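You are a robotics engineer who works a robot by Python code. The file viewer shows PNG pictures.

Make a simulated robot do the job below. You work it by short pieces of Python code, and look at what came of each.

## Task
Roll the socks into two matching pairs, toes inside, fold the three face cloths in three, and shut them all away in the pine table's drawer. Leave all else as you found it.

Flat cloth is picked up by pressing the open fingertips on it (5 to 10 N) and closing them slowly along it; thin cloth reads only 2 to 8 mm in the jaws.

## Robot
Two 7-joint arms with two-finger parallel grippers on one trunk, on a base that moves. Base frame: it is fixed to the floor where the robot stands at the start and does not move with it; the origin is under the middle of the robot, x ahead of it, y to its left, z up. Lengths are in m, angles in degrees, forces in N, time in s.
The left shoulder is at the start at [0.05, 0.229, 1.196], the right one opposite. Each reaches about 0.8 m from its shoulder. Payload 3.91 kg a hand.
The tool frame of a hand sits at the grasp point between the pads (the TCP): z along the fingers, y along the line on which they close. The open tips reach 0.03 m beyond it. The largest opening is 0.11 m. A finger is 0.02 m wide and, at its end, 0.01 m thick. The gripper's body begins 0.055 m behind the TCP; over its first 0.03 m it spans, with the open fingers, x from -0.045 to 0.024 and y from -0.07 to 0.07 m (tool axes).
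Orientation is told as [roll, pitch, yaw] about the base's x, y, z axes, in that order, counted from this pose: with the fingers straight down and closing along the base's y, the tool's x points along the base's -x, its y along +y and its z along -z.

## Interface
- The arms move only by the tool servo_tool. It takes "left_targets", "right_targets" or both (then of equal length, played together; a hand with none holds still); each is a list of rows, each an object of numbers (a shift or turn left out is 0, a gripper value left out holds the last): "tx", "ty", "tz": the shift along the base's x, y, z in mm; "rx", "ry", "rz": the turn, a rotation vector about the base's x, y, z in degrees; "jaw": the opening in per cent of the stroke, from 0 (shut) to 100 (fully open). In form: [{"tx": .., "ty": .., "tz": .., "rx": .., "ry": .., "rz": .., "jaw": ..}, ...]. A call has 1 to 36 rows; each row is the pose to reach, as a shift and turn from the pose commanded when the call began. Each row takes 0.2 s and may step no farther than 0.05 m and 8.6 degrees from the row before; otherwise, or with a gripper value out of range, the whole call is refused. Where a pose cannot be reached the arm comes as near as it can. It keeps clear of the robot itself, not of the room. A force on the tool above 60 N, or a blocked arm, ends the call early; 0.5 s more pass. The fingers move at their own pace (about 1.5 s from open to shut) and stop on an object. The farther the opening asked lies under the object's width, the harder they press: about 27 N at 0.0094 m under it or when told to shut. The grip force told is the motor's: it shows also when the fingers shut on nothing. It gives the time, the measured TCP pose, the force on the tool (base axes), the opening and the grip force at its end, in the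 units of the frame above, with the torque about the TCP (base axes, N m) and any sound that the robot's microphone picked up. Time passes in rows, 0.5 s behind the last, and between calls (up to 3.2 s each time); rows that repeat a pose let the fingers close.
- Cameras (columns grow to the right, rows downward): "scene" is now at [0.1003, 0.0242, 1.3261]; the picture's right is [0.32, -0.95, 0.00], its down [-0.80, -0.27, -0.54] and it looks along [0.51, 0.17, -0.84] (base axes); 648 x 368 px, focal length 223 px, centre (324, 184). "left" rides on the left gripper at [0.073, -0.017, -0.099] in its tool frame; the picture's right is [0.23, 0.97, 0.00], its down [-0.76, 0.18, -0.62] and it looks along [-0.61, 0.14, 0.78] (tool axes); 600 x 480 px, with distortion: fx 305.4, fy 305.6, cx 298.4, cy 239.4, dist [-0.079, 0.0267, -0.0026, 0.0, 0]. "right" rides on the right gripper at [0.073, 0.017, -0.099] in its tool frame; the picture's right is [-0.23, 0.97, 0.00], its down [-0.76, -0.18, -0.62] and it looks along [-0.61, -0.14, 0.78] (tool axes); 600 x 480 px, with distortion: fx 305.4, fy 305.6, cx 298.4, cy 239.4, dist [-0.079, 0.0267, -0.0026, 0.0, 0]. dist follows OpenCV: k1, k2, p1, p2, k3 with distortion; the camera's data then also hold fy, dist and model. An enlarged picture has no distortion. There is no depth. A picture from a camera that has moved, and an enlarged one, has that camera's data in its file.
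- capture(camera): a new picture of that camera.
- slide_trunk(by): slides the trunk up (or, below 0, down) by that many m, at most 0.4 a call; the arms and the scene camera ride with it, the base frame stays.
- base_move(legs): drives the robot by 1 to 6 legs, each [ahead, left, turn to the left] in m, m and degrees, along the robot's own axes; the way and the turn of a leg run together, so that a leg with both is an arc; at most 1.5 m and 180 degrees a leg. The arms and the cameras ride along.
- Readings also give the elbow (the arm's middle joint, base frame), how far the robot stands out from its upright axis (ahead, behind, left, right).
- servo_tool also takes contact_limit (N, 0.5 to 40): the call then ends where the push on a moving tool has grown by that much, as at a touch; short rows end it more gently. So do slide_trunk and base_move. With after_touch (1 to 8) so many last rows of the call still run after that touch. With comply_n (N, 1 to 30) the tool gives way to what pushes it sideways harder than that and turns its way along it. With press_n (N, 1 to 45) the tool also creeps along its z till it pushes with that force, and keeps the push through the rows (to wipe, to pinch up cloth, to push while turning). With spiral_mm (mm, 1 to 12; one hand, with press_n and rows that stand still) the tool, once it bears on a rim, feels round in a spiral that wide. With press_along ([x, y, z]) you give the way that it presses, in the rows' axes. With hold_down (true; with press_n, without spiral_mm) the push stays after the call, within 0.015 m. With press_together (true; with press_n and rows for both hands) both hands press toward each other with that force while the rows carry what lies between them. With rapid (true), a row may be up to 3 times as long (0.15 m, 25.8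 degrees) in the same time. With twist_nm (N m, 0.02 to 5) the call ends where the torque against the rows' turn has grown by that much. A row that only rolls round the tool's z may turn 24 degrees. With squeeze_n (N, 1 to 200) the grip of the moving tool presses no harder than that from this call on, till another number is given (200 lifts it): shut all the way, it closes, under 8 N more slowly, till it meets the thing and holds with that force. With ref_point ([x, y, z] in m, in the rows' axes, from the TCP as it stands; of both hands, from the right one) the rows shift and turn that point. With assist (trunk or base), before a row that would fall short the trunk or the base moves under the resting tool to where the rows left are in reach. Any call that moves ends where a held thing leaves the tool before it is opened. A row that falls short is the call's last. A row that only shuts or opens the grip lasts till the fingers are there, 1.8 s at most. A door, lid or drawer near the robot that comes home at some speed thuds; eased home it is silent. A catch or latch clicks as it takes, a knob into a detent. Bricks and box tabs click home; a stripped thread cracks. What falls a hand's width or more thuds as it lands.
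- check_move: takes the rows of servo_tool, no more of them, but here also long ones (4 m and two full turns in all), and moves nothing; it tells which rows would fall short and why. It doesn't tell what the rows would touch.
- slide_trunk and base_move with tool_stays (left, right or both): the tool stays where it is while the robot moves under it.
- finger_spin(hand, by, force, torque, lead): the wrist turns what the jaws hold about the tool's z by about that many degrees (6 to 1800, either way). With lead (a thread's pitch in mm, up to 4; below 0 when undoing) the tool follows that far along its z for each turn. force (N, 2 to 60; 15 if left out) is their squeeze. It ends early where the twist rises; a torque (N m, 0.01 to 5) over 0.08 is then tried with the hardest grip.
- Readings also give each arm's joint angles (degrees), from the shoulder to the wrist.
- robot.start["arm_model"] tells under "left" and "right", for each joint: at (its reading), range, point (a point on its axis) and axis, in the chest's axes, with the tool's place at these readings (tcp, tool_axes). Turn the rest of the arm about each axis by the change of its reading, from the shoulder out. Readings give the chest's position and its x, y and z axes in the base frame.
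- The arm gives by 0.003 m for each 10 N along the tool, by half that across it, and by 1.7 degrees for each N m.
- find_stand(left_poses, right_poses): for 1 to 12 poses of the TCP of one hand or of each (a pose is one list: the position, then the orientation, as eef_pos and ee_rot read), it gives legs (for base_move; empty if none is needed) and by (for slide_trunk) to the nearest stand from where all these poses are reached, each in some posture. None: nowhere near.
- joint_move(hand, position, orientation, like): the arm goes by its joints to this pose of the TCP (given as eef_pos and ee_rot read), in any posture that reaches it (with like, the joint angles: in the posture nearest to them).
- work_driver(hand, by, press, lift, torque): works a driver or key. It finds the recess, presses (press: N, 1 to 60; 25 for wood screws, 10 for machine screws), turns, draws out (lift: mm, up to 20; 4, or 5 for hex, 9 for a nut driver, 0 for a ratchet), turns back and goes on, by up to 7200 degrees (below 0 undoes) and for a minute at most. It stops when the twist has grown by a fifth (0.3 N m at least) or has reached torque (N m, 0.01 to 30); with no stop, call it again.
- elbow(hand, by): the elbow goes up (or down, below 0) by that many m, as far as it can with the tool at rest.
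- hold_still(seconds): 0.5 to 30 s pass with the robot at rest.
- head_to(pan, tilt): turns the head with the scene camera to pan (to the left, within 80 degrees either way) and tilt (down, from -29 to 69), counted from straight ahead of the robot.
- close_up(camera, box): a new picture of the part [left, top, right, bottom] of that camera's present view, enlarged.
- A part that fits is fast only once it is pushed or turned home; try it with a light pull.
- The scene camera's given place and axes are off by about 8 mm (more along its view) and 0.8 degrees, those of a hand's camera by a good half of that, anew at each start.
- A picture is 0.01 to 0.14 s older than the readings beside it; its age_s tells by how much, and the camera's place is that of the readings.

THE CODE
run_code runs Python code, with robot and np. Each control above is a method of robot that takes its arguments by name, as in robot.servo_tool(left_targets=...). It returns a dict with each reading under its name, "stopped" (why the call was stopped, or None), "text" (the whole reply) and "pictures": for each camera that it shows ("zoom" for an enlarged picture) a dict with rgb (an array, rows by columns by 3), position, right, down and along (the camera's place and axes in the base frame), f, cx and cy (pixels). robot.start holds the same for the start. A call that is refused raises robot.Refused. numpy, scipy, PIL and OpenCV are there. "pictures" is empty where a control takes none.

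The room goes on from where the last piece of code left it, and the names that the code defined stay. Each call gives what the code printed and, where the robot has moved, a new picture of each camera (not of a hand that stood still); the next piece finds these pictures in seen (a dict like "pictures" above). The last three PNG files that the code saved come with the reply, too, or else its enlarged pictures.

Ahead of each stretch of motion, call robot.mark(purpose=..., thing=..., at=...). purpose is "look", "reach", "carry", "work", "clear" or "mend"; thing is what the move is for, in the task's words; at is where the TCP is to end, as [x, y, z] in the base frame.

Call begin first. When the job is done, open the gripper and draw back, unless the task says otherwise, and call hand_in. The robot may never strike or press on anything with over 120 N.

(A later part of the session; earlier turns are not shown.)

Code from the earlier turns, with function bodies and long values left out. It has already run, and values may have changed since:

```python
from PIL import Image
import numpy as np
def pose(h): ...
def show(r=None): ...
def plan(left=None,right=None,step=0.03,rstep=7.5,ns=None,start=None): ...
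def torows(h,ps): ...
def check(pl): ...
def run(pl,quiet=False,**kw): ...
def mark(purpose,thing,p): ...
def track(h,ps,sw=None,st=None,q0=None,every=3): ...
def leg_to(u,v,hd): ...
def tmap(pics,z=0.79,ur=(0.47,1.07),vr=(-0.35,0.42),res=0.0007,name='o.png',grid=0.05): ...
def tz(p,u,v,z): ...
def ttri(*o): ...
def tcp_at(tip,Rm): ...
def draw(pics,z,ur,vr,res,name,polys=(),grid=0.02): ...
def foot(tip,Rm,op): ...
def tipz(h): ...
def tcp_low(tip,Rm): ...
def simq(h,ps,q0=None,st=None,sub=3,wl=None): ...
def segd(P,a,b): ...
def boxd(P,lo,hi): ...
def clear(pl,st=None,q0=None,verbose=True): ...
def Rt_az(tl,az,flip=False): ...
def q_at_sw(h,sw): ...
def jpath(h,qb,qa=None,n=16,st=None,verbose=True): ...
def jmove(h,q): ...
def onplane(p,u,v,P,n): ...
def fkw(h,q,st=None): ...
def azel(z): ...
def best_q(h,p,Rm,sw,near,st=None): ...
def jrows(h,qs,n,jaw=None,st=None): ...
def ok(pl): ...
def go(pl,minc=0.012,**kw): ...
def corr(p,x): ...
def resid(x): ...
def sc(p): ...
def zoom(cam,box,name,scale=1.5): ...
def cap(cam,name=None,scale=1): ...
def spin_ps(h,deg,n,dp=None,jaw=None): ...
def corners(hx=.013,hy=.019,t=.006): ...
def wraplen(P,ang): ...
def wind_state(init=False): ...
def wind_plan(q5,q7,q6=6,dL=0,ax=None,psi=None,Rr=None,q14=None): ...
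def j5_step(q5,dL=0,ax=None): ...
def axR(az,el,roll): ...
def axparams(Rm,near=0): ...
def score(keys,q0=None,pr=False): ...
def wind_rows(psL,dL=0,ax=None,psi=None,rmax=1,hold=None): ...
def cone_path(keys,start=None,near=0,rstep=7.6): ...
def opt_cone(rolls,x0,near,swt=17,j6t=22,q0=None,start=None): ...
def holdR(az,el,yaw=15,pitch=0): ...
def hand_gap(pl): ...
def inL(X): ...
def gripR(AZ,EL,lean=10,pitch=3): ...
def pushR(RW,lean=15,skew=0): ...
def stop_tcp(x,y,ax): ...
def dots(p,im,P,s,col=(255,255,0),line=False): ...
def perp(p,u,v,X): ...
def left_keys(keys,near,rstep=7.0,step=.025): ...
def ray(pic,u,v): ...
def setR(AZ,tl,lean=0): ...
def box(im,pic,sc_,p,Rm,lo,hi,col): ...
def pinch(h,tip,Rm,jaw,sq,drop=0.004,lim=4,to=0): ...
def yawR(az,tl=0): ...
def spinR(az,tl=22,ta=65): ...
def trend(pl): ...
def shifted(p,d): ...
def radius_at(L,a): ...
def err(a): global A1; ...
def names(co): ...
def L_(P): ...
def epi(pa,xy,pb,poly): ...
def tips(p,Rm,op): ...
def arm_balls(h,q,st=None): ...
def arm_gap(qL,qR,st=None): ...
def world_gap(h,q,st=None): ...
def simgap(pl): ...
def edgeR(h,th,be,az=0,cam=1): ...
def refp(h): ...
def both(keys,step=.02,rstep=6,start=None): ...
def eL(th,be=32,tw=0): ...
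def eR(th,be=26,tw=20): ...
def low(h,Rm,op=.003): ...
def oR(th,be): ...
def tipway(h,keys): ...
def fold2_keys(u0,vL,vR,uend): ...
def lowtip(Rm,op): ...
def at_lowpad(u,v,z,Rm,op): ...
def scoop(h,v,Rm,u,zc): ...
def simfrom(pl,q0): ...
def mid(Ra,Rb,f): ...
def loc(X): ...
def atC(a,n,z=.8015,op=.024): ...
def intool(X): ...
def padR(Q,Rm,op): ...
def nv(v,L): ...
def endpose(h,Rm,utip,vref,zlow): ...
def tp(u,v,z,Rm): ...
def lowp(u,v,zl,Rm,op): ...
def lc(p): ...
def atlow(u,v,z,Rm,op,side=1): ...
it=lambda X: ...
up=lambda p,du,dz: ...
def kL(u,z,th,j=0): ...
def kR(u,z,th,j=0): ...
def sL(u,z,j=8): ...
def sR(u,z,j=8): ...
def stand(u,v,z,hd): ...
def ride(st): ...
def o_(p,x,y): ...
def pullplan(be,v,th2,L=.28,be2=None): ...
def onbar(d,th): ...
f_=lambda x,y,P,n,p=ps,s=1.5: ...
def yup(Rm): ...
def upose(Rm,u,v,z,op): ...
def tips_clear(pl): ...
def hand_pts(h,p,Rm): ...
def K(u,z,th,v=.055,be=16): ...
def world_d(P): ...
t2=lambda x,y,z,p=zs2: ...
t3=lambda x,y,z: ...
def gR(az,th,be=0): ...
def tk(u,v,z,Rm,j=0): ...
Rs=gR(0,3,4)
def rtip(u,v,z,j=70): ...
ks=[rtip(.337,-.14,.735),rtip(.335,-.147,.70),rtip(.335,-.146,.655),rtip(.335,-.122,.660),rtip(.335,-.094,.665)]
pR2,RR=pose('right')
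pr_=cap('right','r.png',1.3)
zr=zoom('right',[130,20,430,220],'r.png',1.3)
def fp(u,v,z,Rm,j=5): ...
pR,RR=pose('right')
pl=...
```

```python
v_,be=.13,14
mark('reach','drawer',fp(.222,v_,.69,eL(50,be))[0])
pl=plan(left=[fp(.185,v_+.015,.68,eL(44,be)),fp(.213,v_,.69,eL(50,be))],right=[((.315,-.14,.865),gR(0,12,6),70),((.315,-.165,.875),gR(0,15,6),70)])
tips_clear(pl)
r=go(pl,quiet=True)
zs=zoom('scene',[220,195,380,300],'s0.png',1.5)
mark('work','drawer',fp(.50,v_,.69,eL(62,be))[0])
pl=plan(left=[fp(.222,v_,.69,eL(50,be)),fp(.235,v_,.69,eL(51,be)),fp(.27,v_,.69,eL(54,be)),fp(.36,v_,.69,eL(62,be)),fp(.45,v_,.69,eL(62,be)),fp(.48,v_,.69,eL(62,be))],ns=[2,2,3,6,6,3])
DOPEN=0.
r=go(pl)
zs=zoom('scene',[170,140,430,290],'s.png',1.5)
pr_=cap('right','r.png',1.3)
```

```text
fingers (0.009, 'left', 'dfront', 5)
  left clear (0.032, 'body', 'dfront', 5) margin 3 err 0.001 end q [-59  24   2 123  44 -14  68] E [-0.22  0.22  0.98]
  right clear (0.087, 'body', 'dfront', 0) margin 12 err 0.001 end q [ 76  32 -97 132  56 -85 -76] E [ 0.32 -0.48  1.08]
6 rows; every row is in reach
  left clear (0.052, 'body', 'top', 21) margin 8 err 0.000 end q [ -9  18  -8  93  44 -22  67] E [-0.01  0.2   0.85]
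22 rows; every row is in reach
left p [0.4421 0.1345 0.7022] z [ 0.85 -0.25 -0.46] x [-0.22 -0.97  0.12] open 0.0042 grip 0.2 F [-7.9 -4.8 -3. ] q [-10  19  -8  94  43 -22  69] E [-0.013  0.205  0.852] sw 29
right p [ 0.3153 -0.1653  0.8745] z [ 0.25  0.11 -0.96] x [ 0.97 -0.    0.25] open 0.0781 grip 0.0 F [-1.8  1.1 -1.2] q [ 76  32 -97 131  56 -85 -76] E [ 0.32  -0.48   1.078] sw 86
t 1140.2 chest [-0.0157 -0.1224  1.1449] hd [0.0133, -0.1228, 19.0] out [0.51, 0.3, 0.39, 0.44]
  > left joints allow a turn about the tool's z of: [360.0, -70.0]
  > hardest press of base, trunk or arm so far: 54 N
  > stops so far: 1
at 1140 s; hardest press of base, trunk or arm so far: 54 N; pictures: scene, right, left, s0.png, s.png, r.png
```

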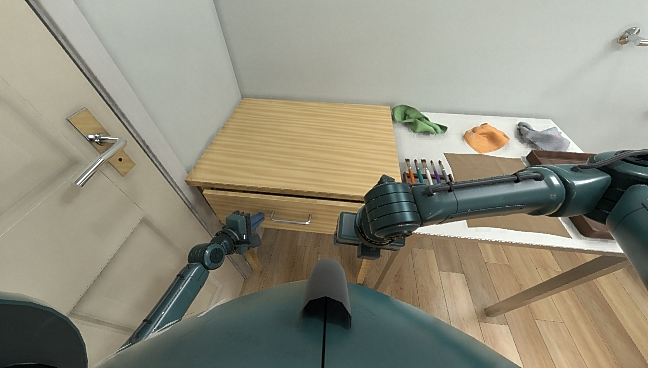

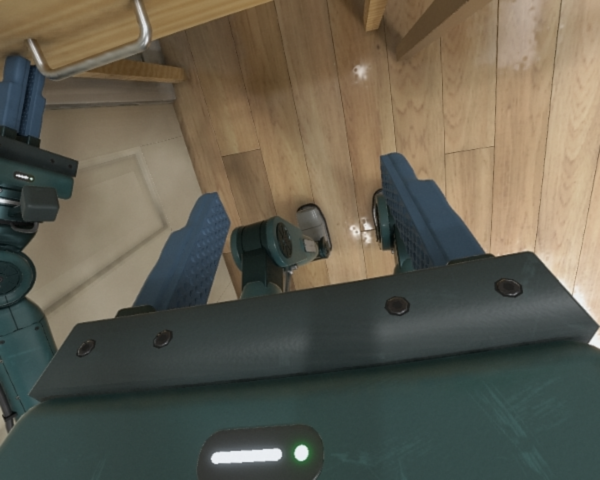

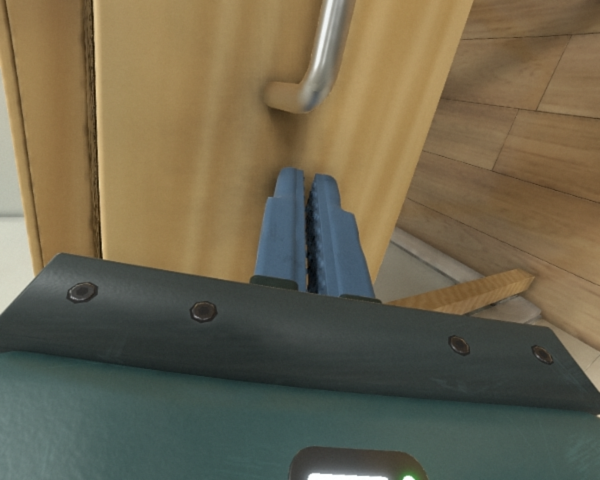

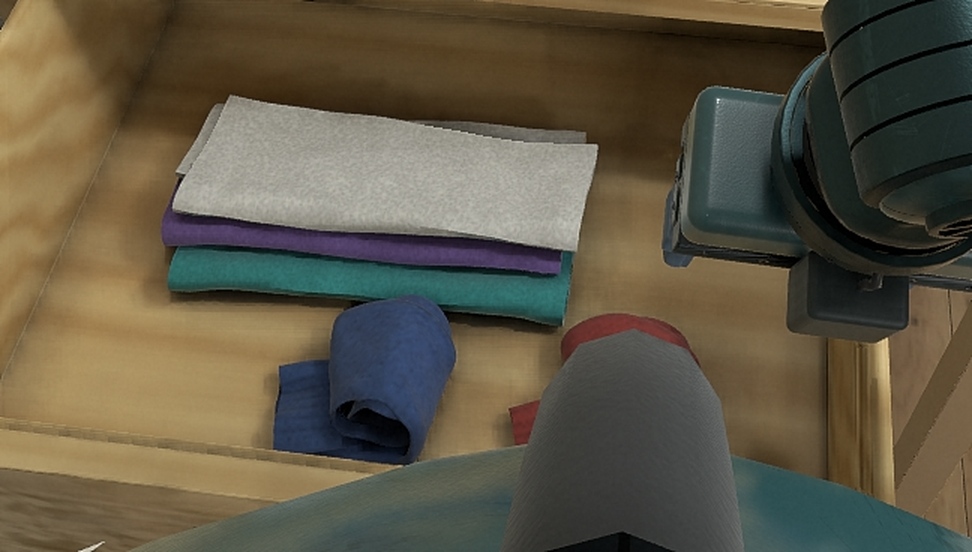

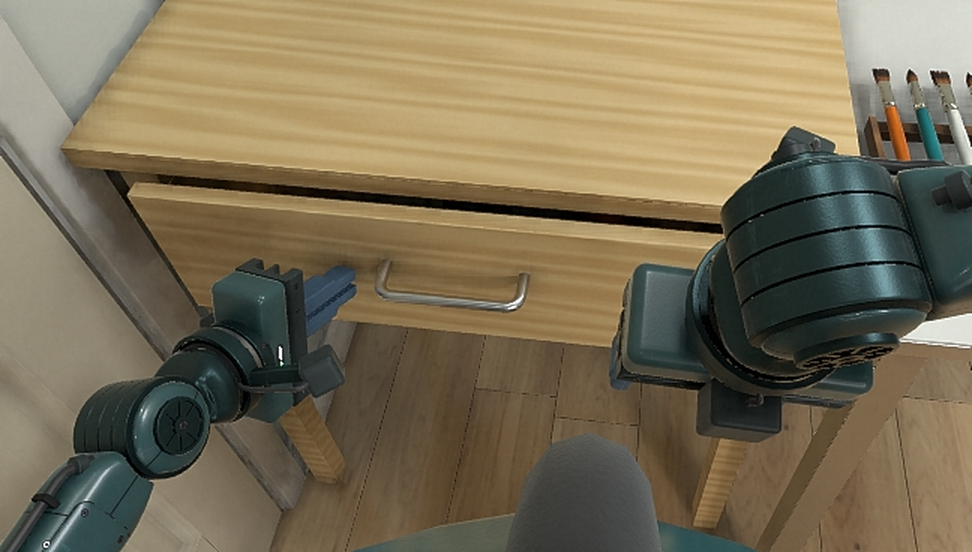

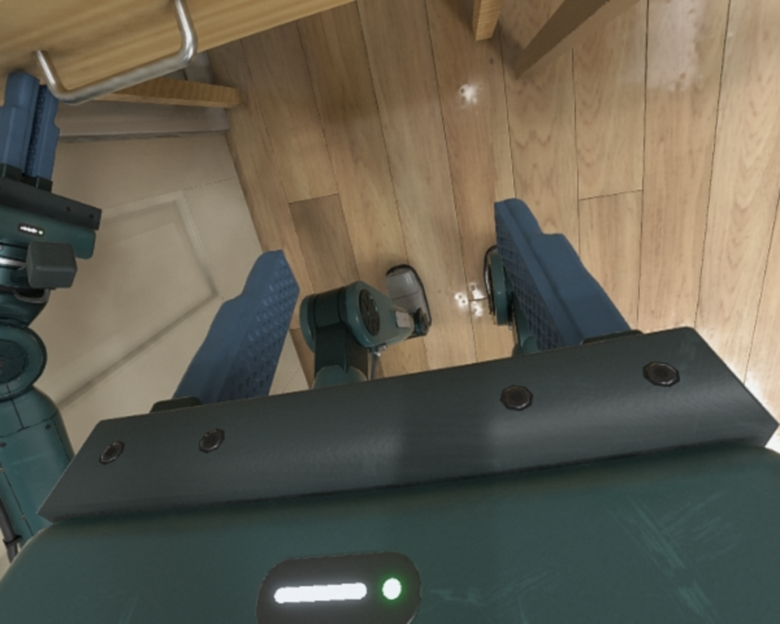

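```python
pL,RL=pose('left')
r=run(plan(left=[(pL+np.array([.036,0,0]),RL,5)],ns=[9]),contact_limit=10)
print(r['text'][:400])
p,Rm=pose('left'); print('foremost tip u',max((p+Rm@np.array([x,y,.03]))[0] for x in(-.01,.01) for y in(-.0125,.0125)))
zs=zoom('scene',[170,140,430,290],'s.png',1.5)
pl_=cap('left','l.png',1.3)
```

```text
STOPPED: stopped in row 9 (left hand): the force on the tool changed by as much as was asked; the commanded pose now lies on the row's line, as far along as the tool got
left p [0.4703 0.1343 0.7025] z [ 0.85 -0.25 -0.46] x [-0.22 -0.97  0.12] open 0.0051 grip 0.0 F [-2.9 -2.4  0. ] q [ -4  18  -9  89  44 -22  68] E [0.014 0.204 0.849] sw 28
right p [ 0.3155 -0.1652  0.8744] z [ 0.25  0.11 -0.96] x [ 0.97 -0.    0.25] open 0.0781 grip 0.1 F [-1.7  1.5 -0.6] q [ 76  32 -97 131  56 -85 -76] E [ 0.32  -0.48   1.078] sw 86
t 1142.5 chest [-0.0157 -0.1223  1.145 ] hd [0.0134, -0.1227, 19.0] out [0.54, 0.3, 0.38, 0.44]
  > left joints allow a turn about the tool's z of: [360.0, -70.0]
  > heard: thud
  > hardest press of base, trunk or arm so far: 54 N
  > stops so far: 1
  > stopped in row 9 (left hand): the force on the tool changed by as much as was asked; the commanded pose now lies on the row's line, as far along as the tool got
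time_s: 1142.5
left_eef_pos: [0.4164, 0.2565, 0.7025]
left_ee_rot: [-62.2, 6.8, 93.0]
left_wrist_force: [-2.1, -3.1, 0.0]
left_torque: [0.14, -0.06, 0.24]
left_opening: 0.0051
left_grasp_force: 0.0
left_joint angles: [-4.2, 18.3, -9.2, 89.3, 43.7, -22.5, 68.1]
left_elbow: [-0.0412, 0.2001, 0.8488]
right_eef_pos: [0.3484, -0.0737, 0.8744]
right_ee_rot: [-6.2, 14.6, -164.4]
right_wrist_force: [-2.0,
foremost tip u 0.503955854275036
at 1142 s; hardest press of base, trunk or arm so far: 54 N; pictures: scene, left, s.png, l.png
```

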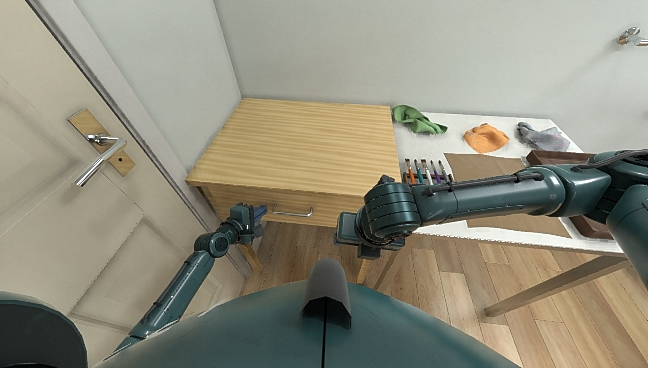

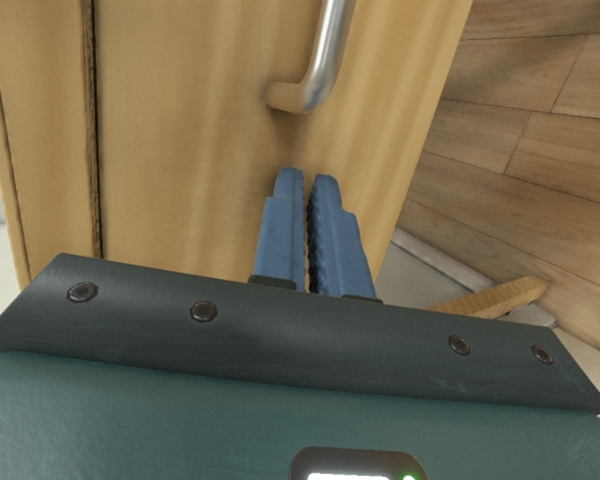

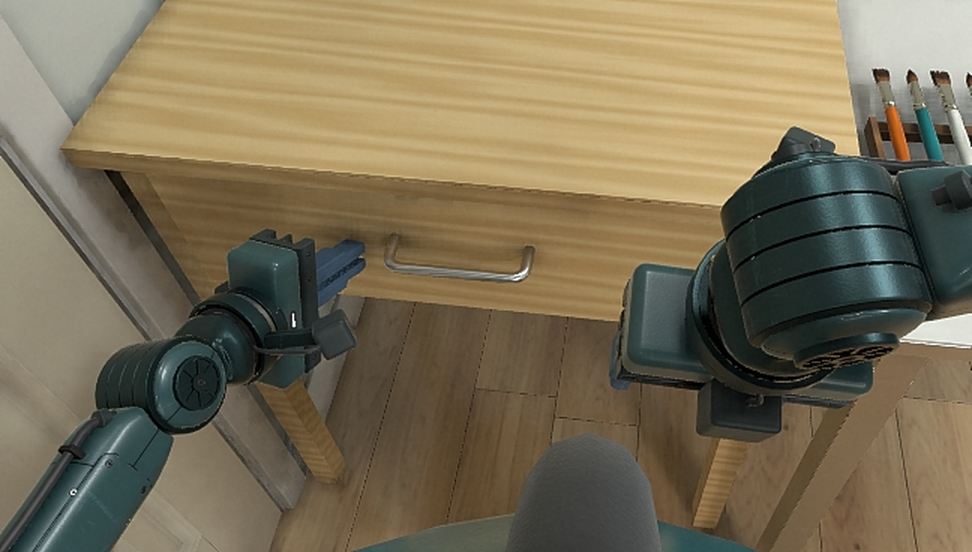

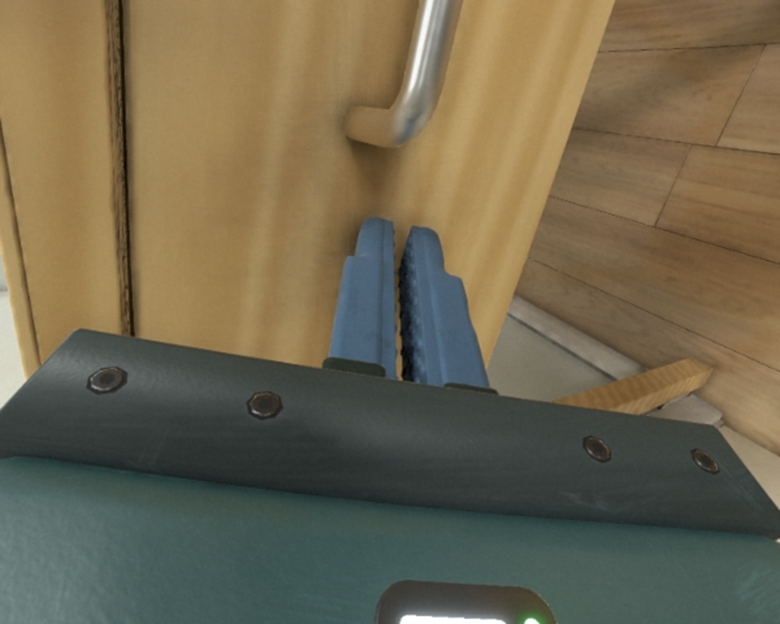

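```python
pL,RL=pose('left')
tgt=np.array([.33,.145,.745])
mark('clear','drawer',tgt)
r=go(plan(left=[(pL+np.array([-.03,0,.005]),RL,15),(tgt,eL(50,14),80)],ns=[2,5]),squeeze_n=200)
zs=zoom('scene',[170,140,430,290],'s.png',1.5)
print('posts',[np.round(onplane(zs,x/1.5,y/1.5,(0,0,.716),(0,0,1)),3) for x,y in [(394,237),(529,250),(455,273)]])
zl=zoom('scene',[40,90,200,200],'s2.png',1.2)
zw=zoom('scene',[380,90,648,260],'s3.png',1.5)
```

```text
left clear (0.042, 'body', 'top', 0) margin 24 err 0.001 end q [-30  19   3 120  35 -41  79] E [-0.11  0.2   0.88]
7 rows; every row is in reach
left p [0.3298 0.145  0.7447] z [ 0.74 -0.24 -0.62] x [-0.19 -0.97  0.16] open 0.0885 grip 0.2 F [-0.5 -1.9 -0.7] q [-30  19   4 120  36 -41  79] E [-0.112  0.202  0.88 ] sw 34
right p [ 0.3154 -0.1653  0.8744] z [ 0.25  0.11 -0.96] x [ 0.97 -0.    0.25] open 0.0781 grip 0.0 F [-1.6  1.3 -0.8] q [ 76  32 -97 131  56 -85 -76] E [ 0.32  -0.481  1.078] sw 86
t 1144.3 chest [-0.0158 -0.1223  1.1449] hd [0.0133, -0.1228, 19.0] out [0.42, 0.3, 0.39, 0.44]
  > left joints allow a turn about the tool's z of: [360.0, -60.0]
  > hardest press of base, trunk or arm so far: 54 N
  > stops so far: 1
posts [array([0.494, 0.091, 0.716]), array([ 0.493, -0.029,  0.716]), array([0.463, 0.03 , 0.716])]
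at 1144 s; hardest press of base, trunk or arm so far: 54 N; pictures: scene, left, s.png, s2.png, s3.png
```

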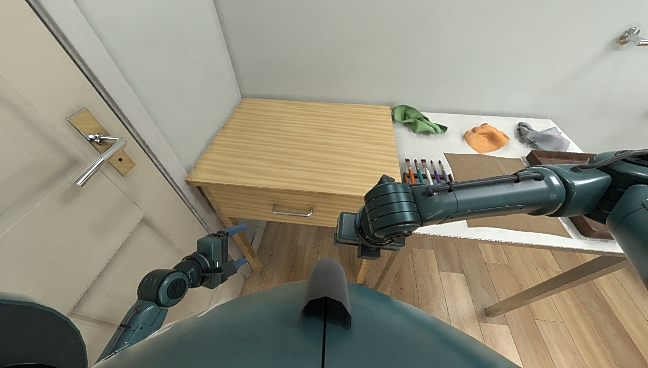

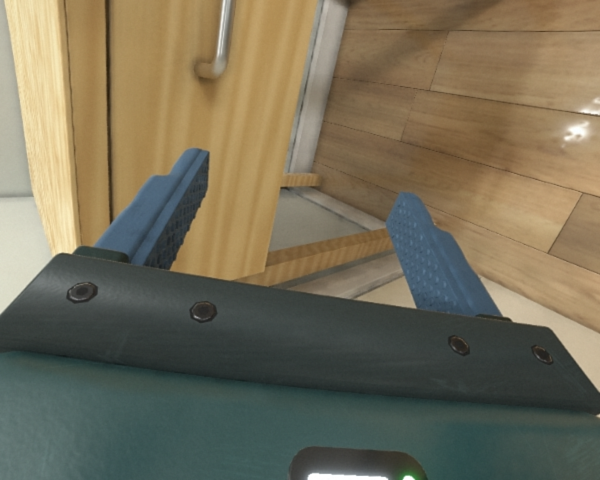

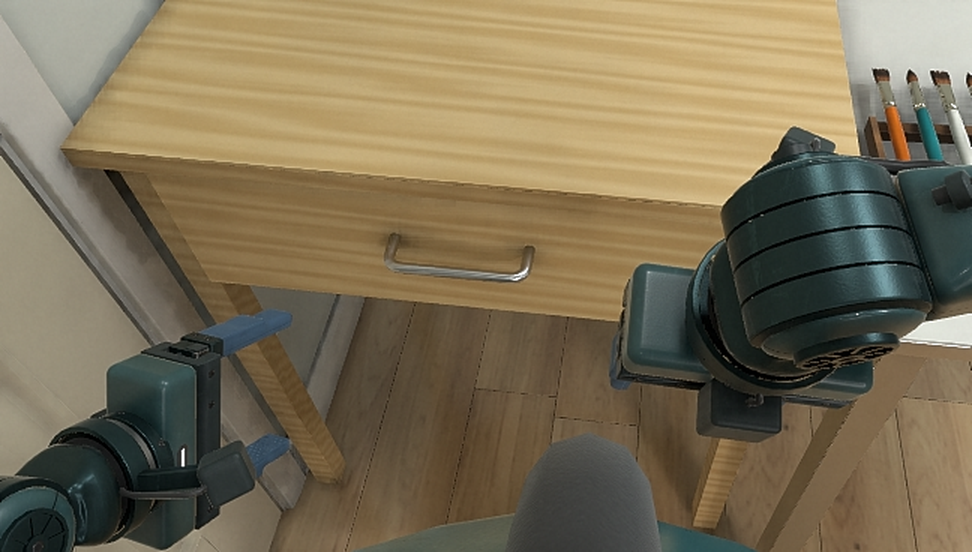

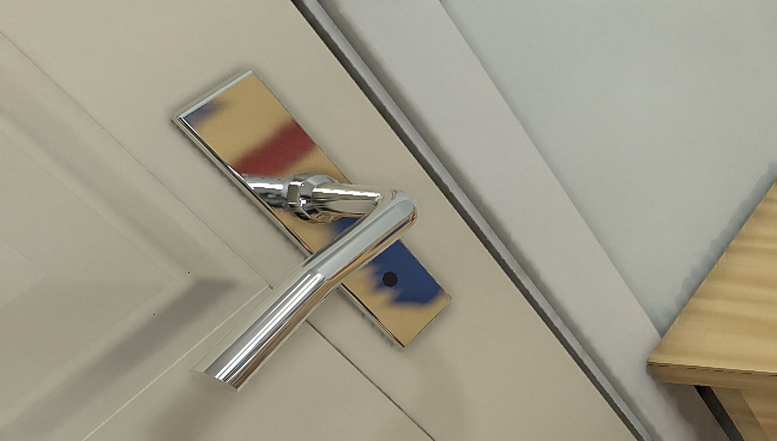

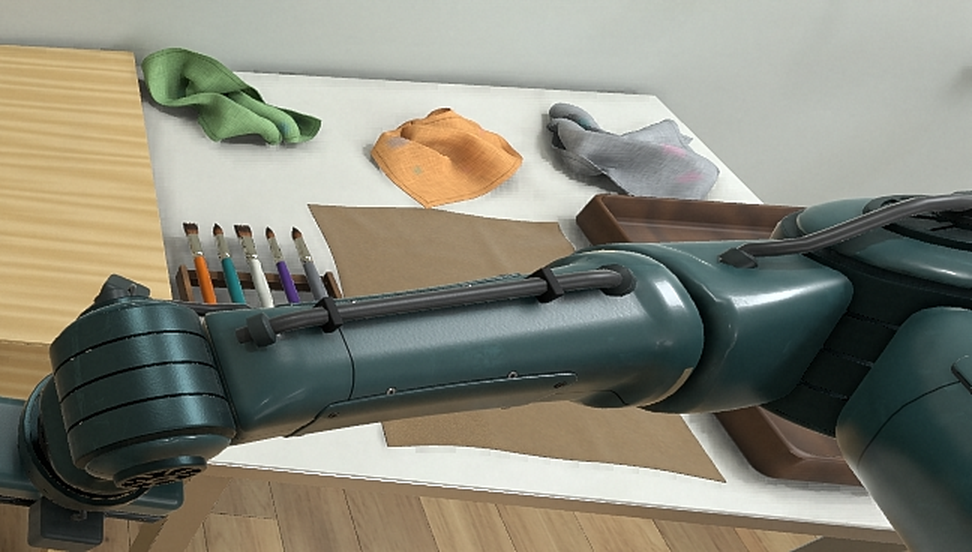

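Request:
hand_in()

```text
Handed in.
```

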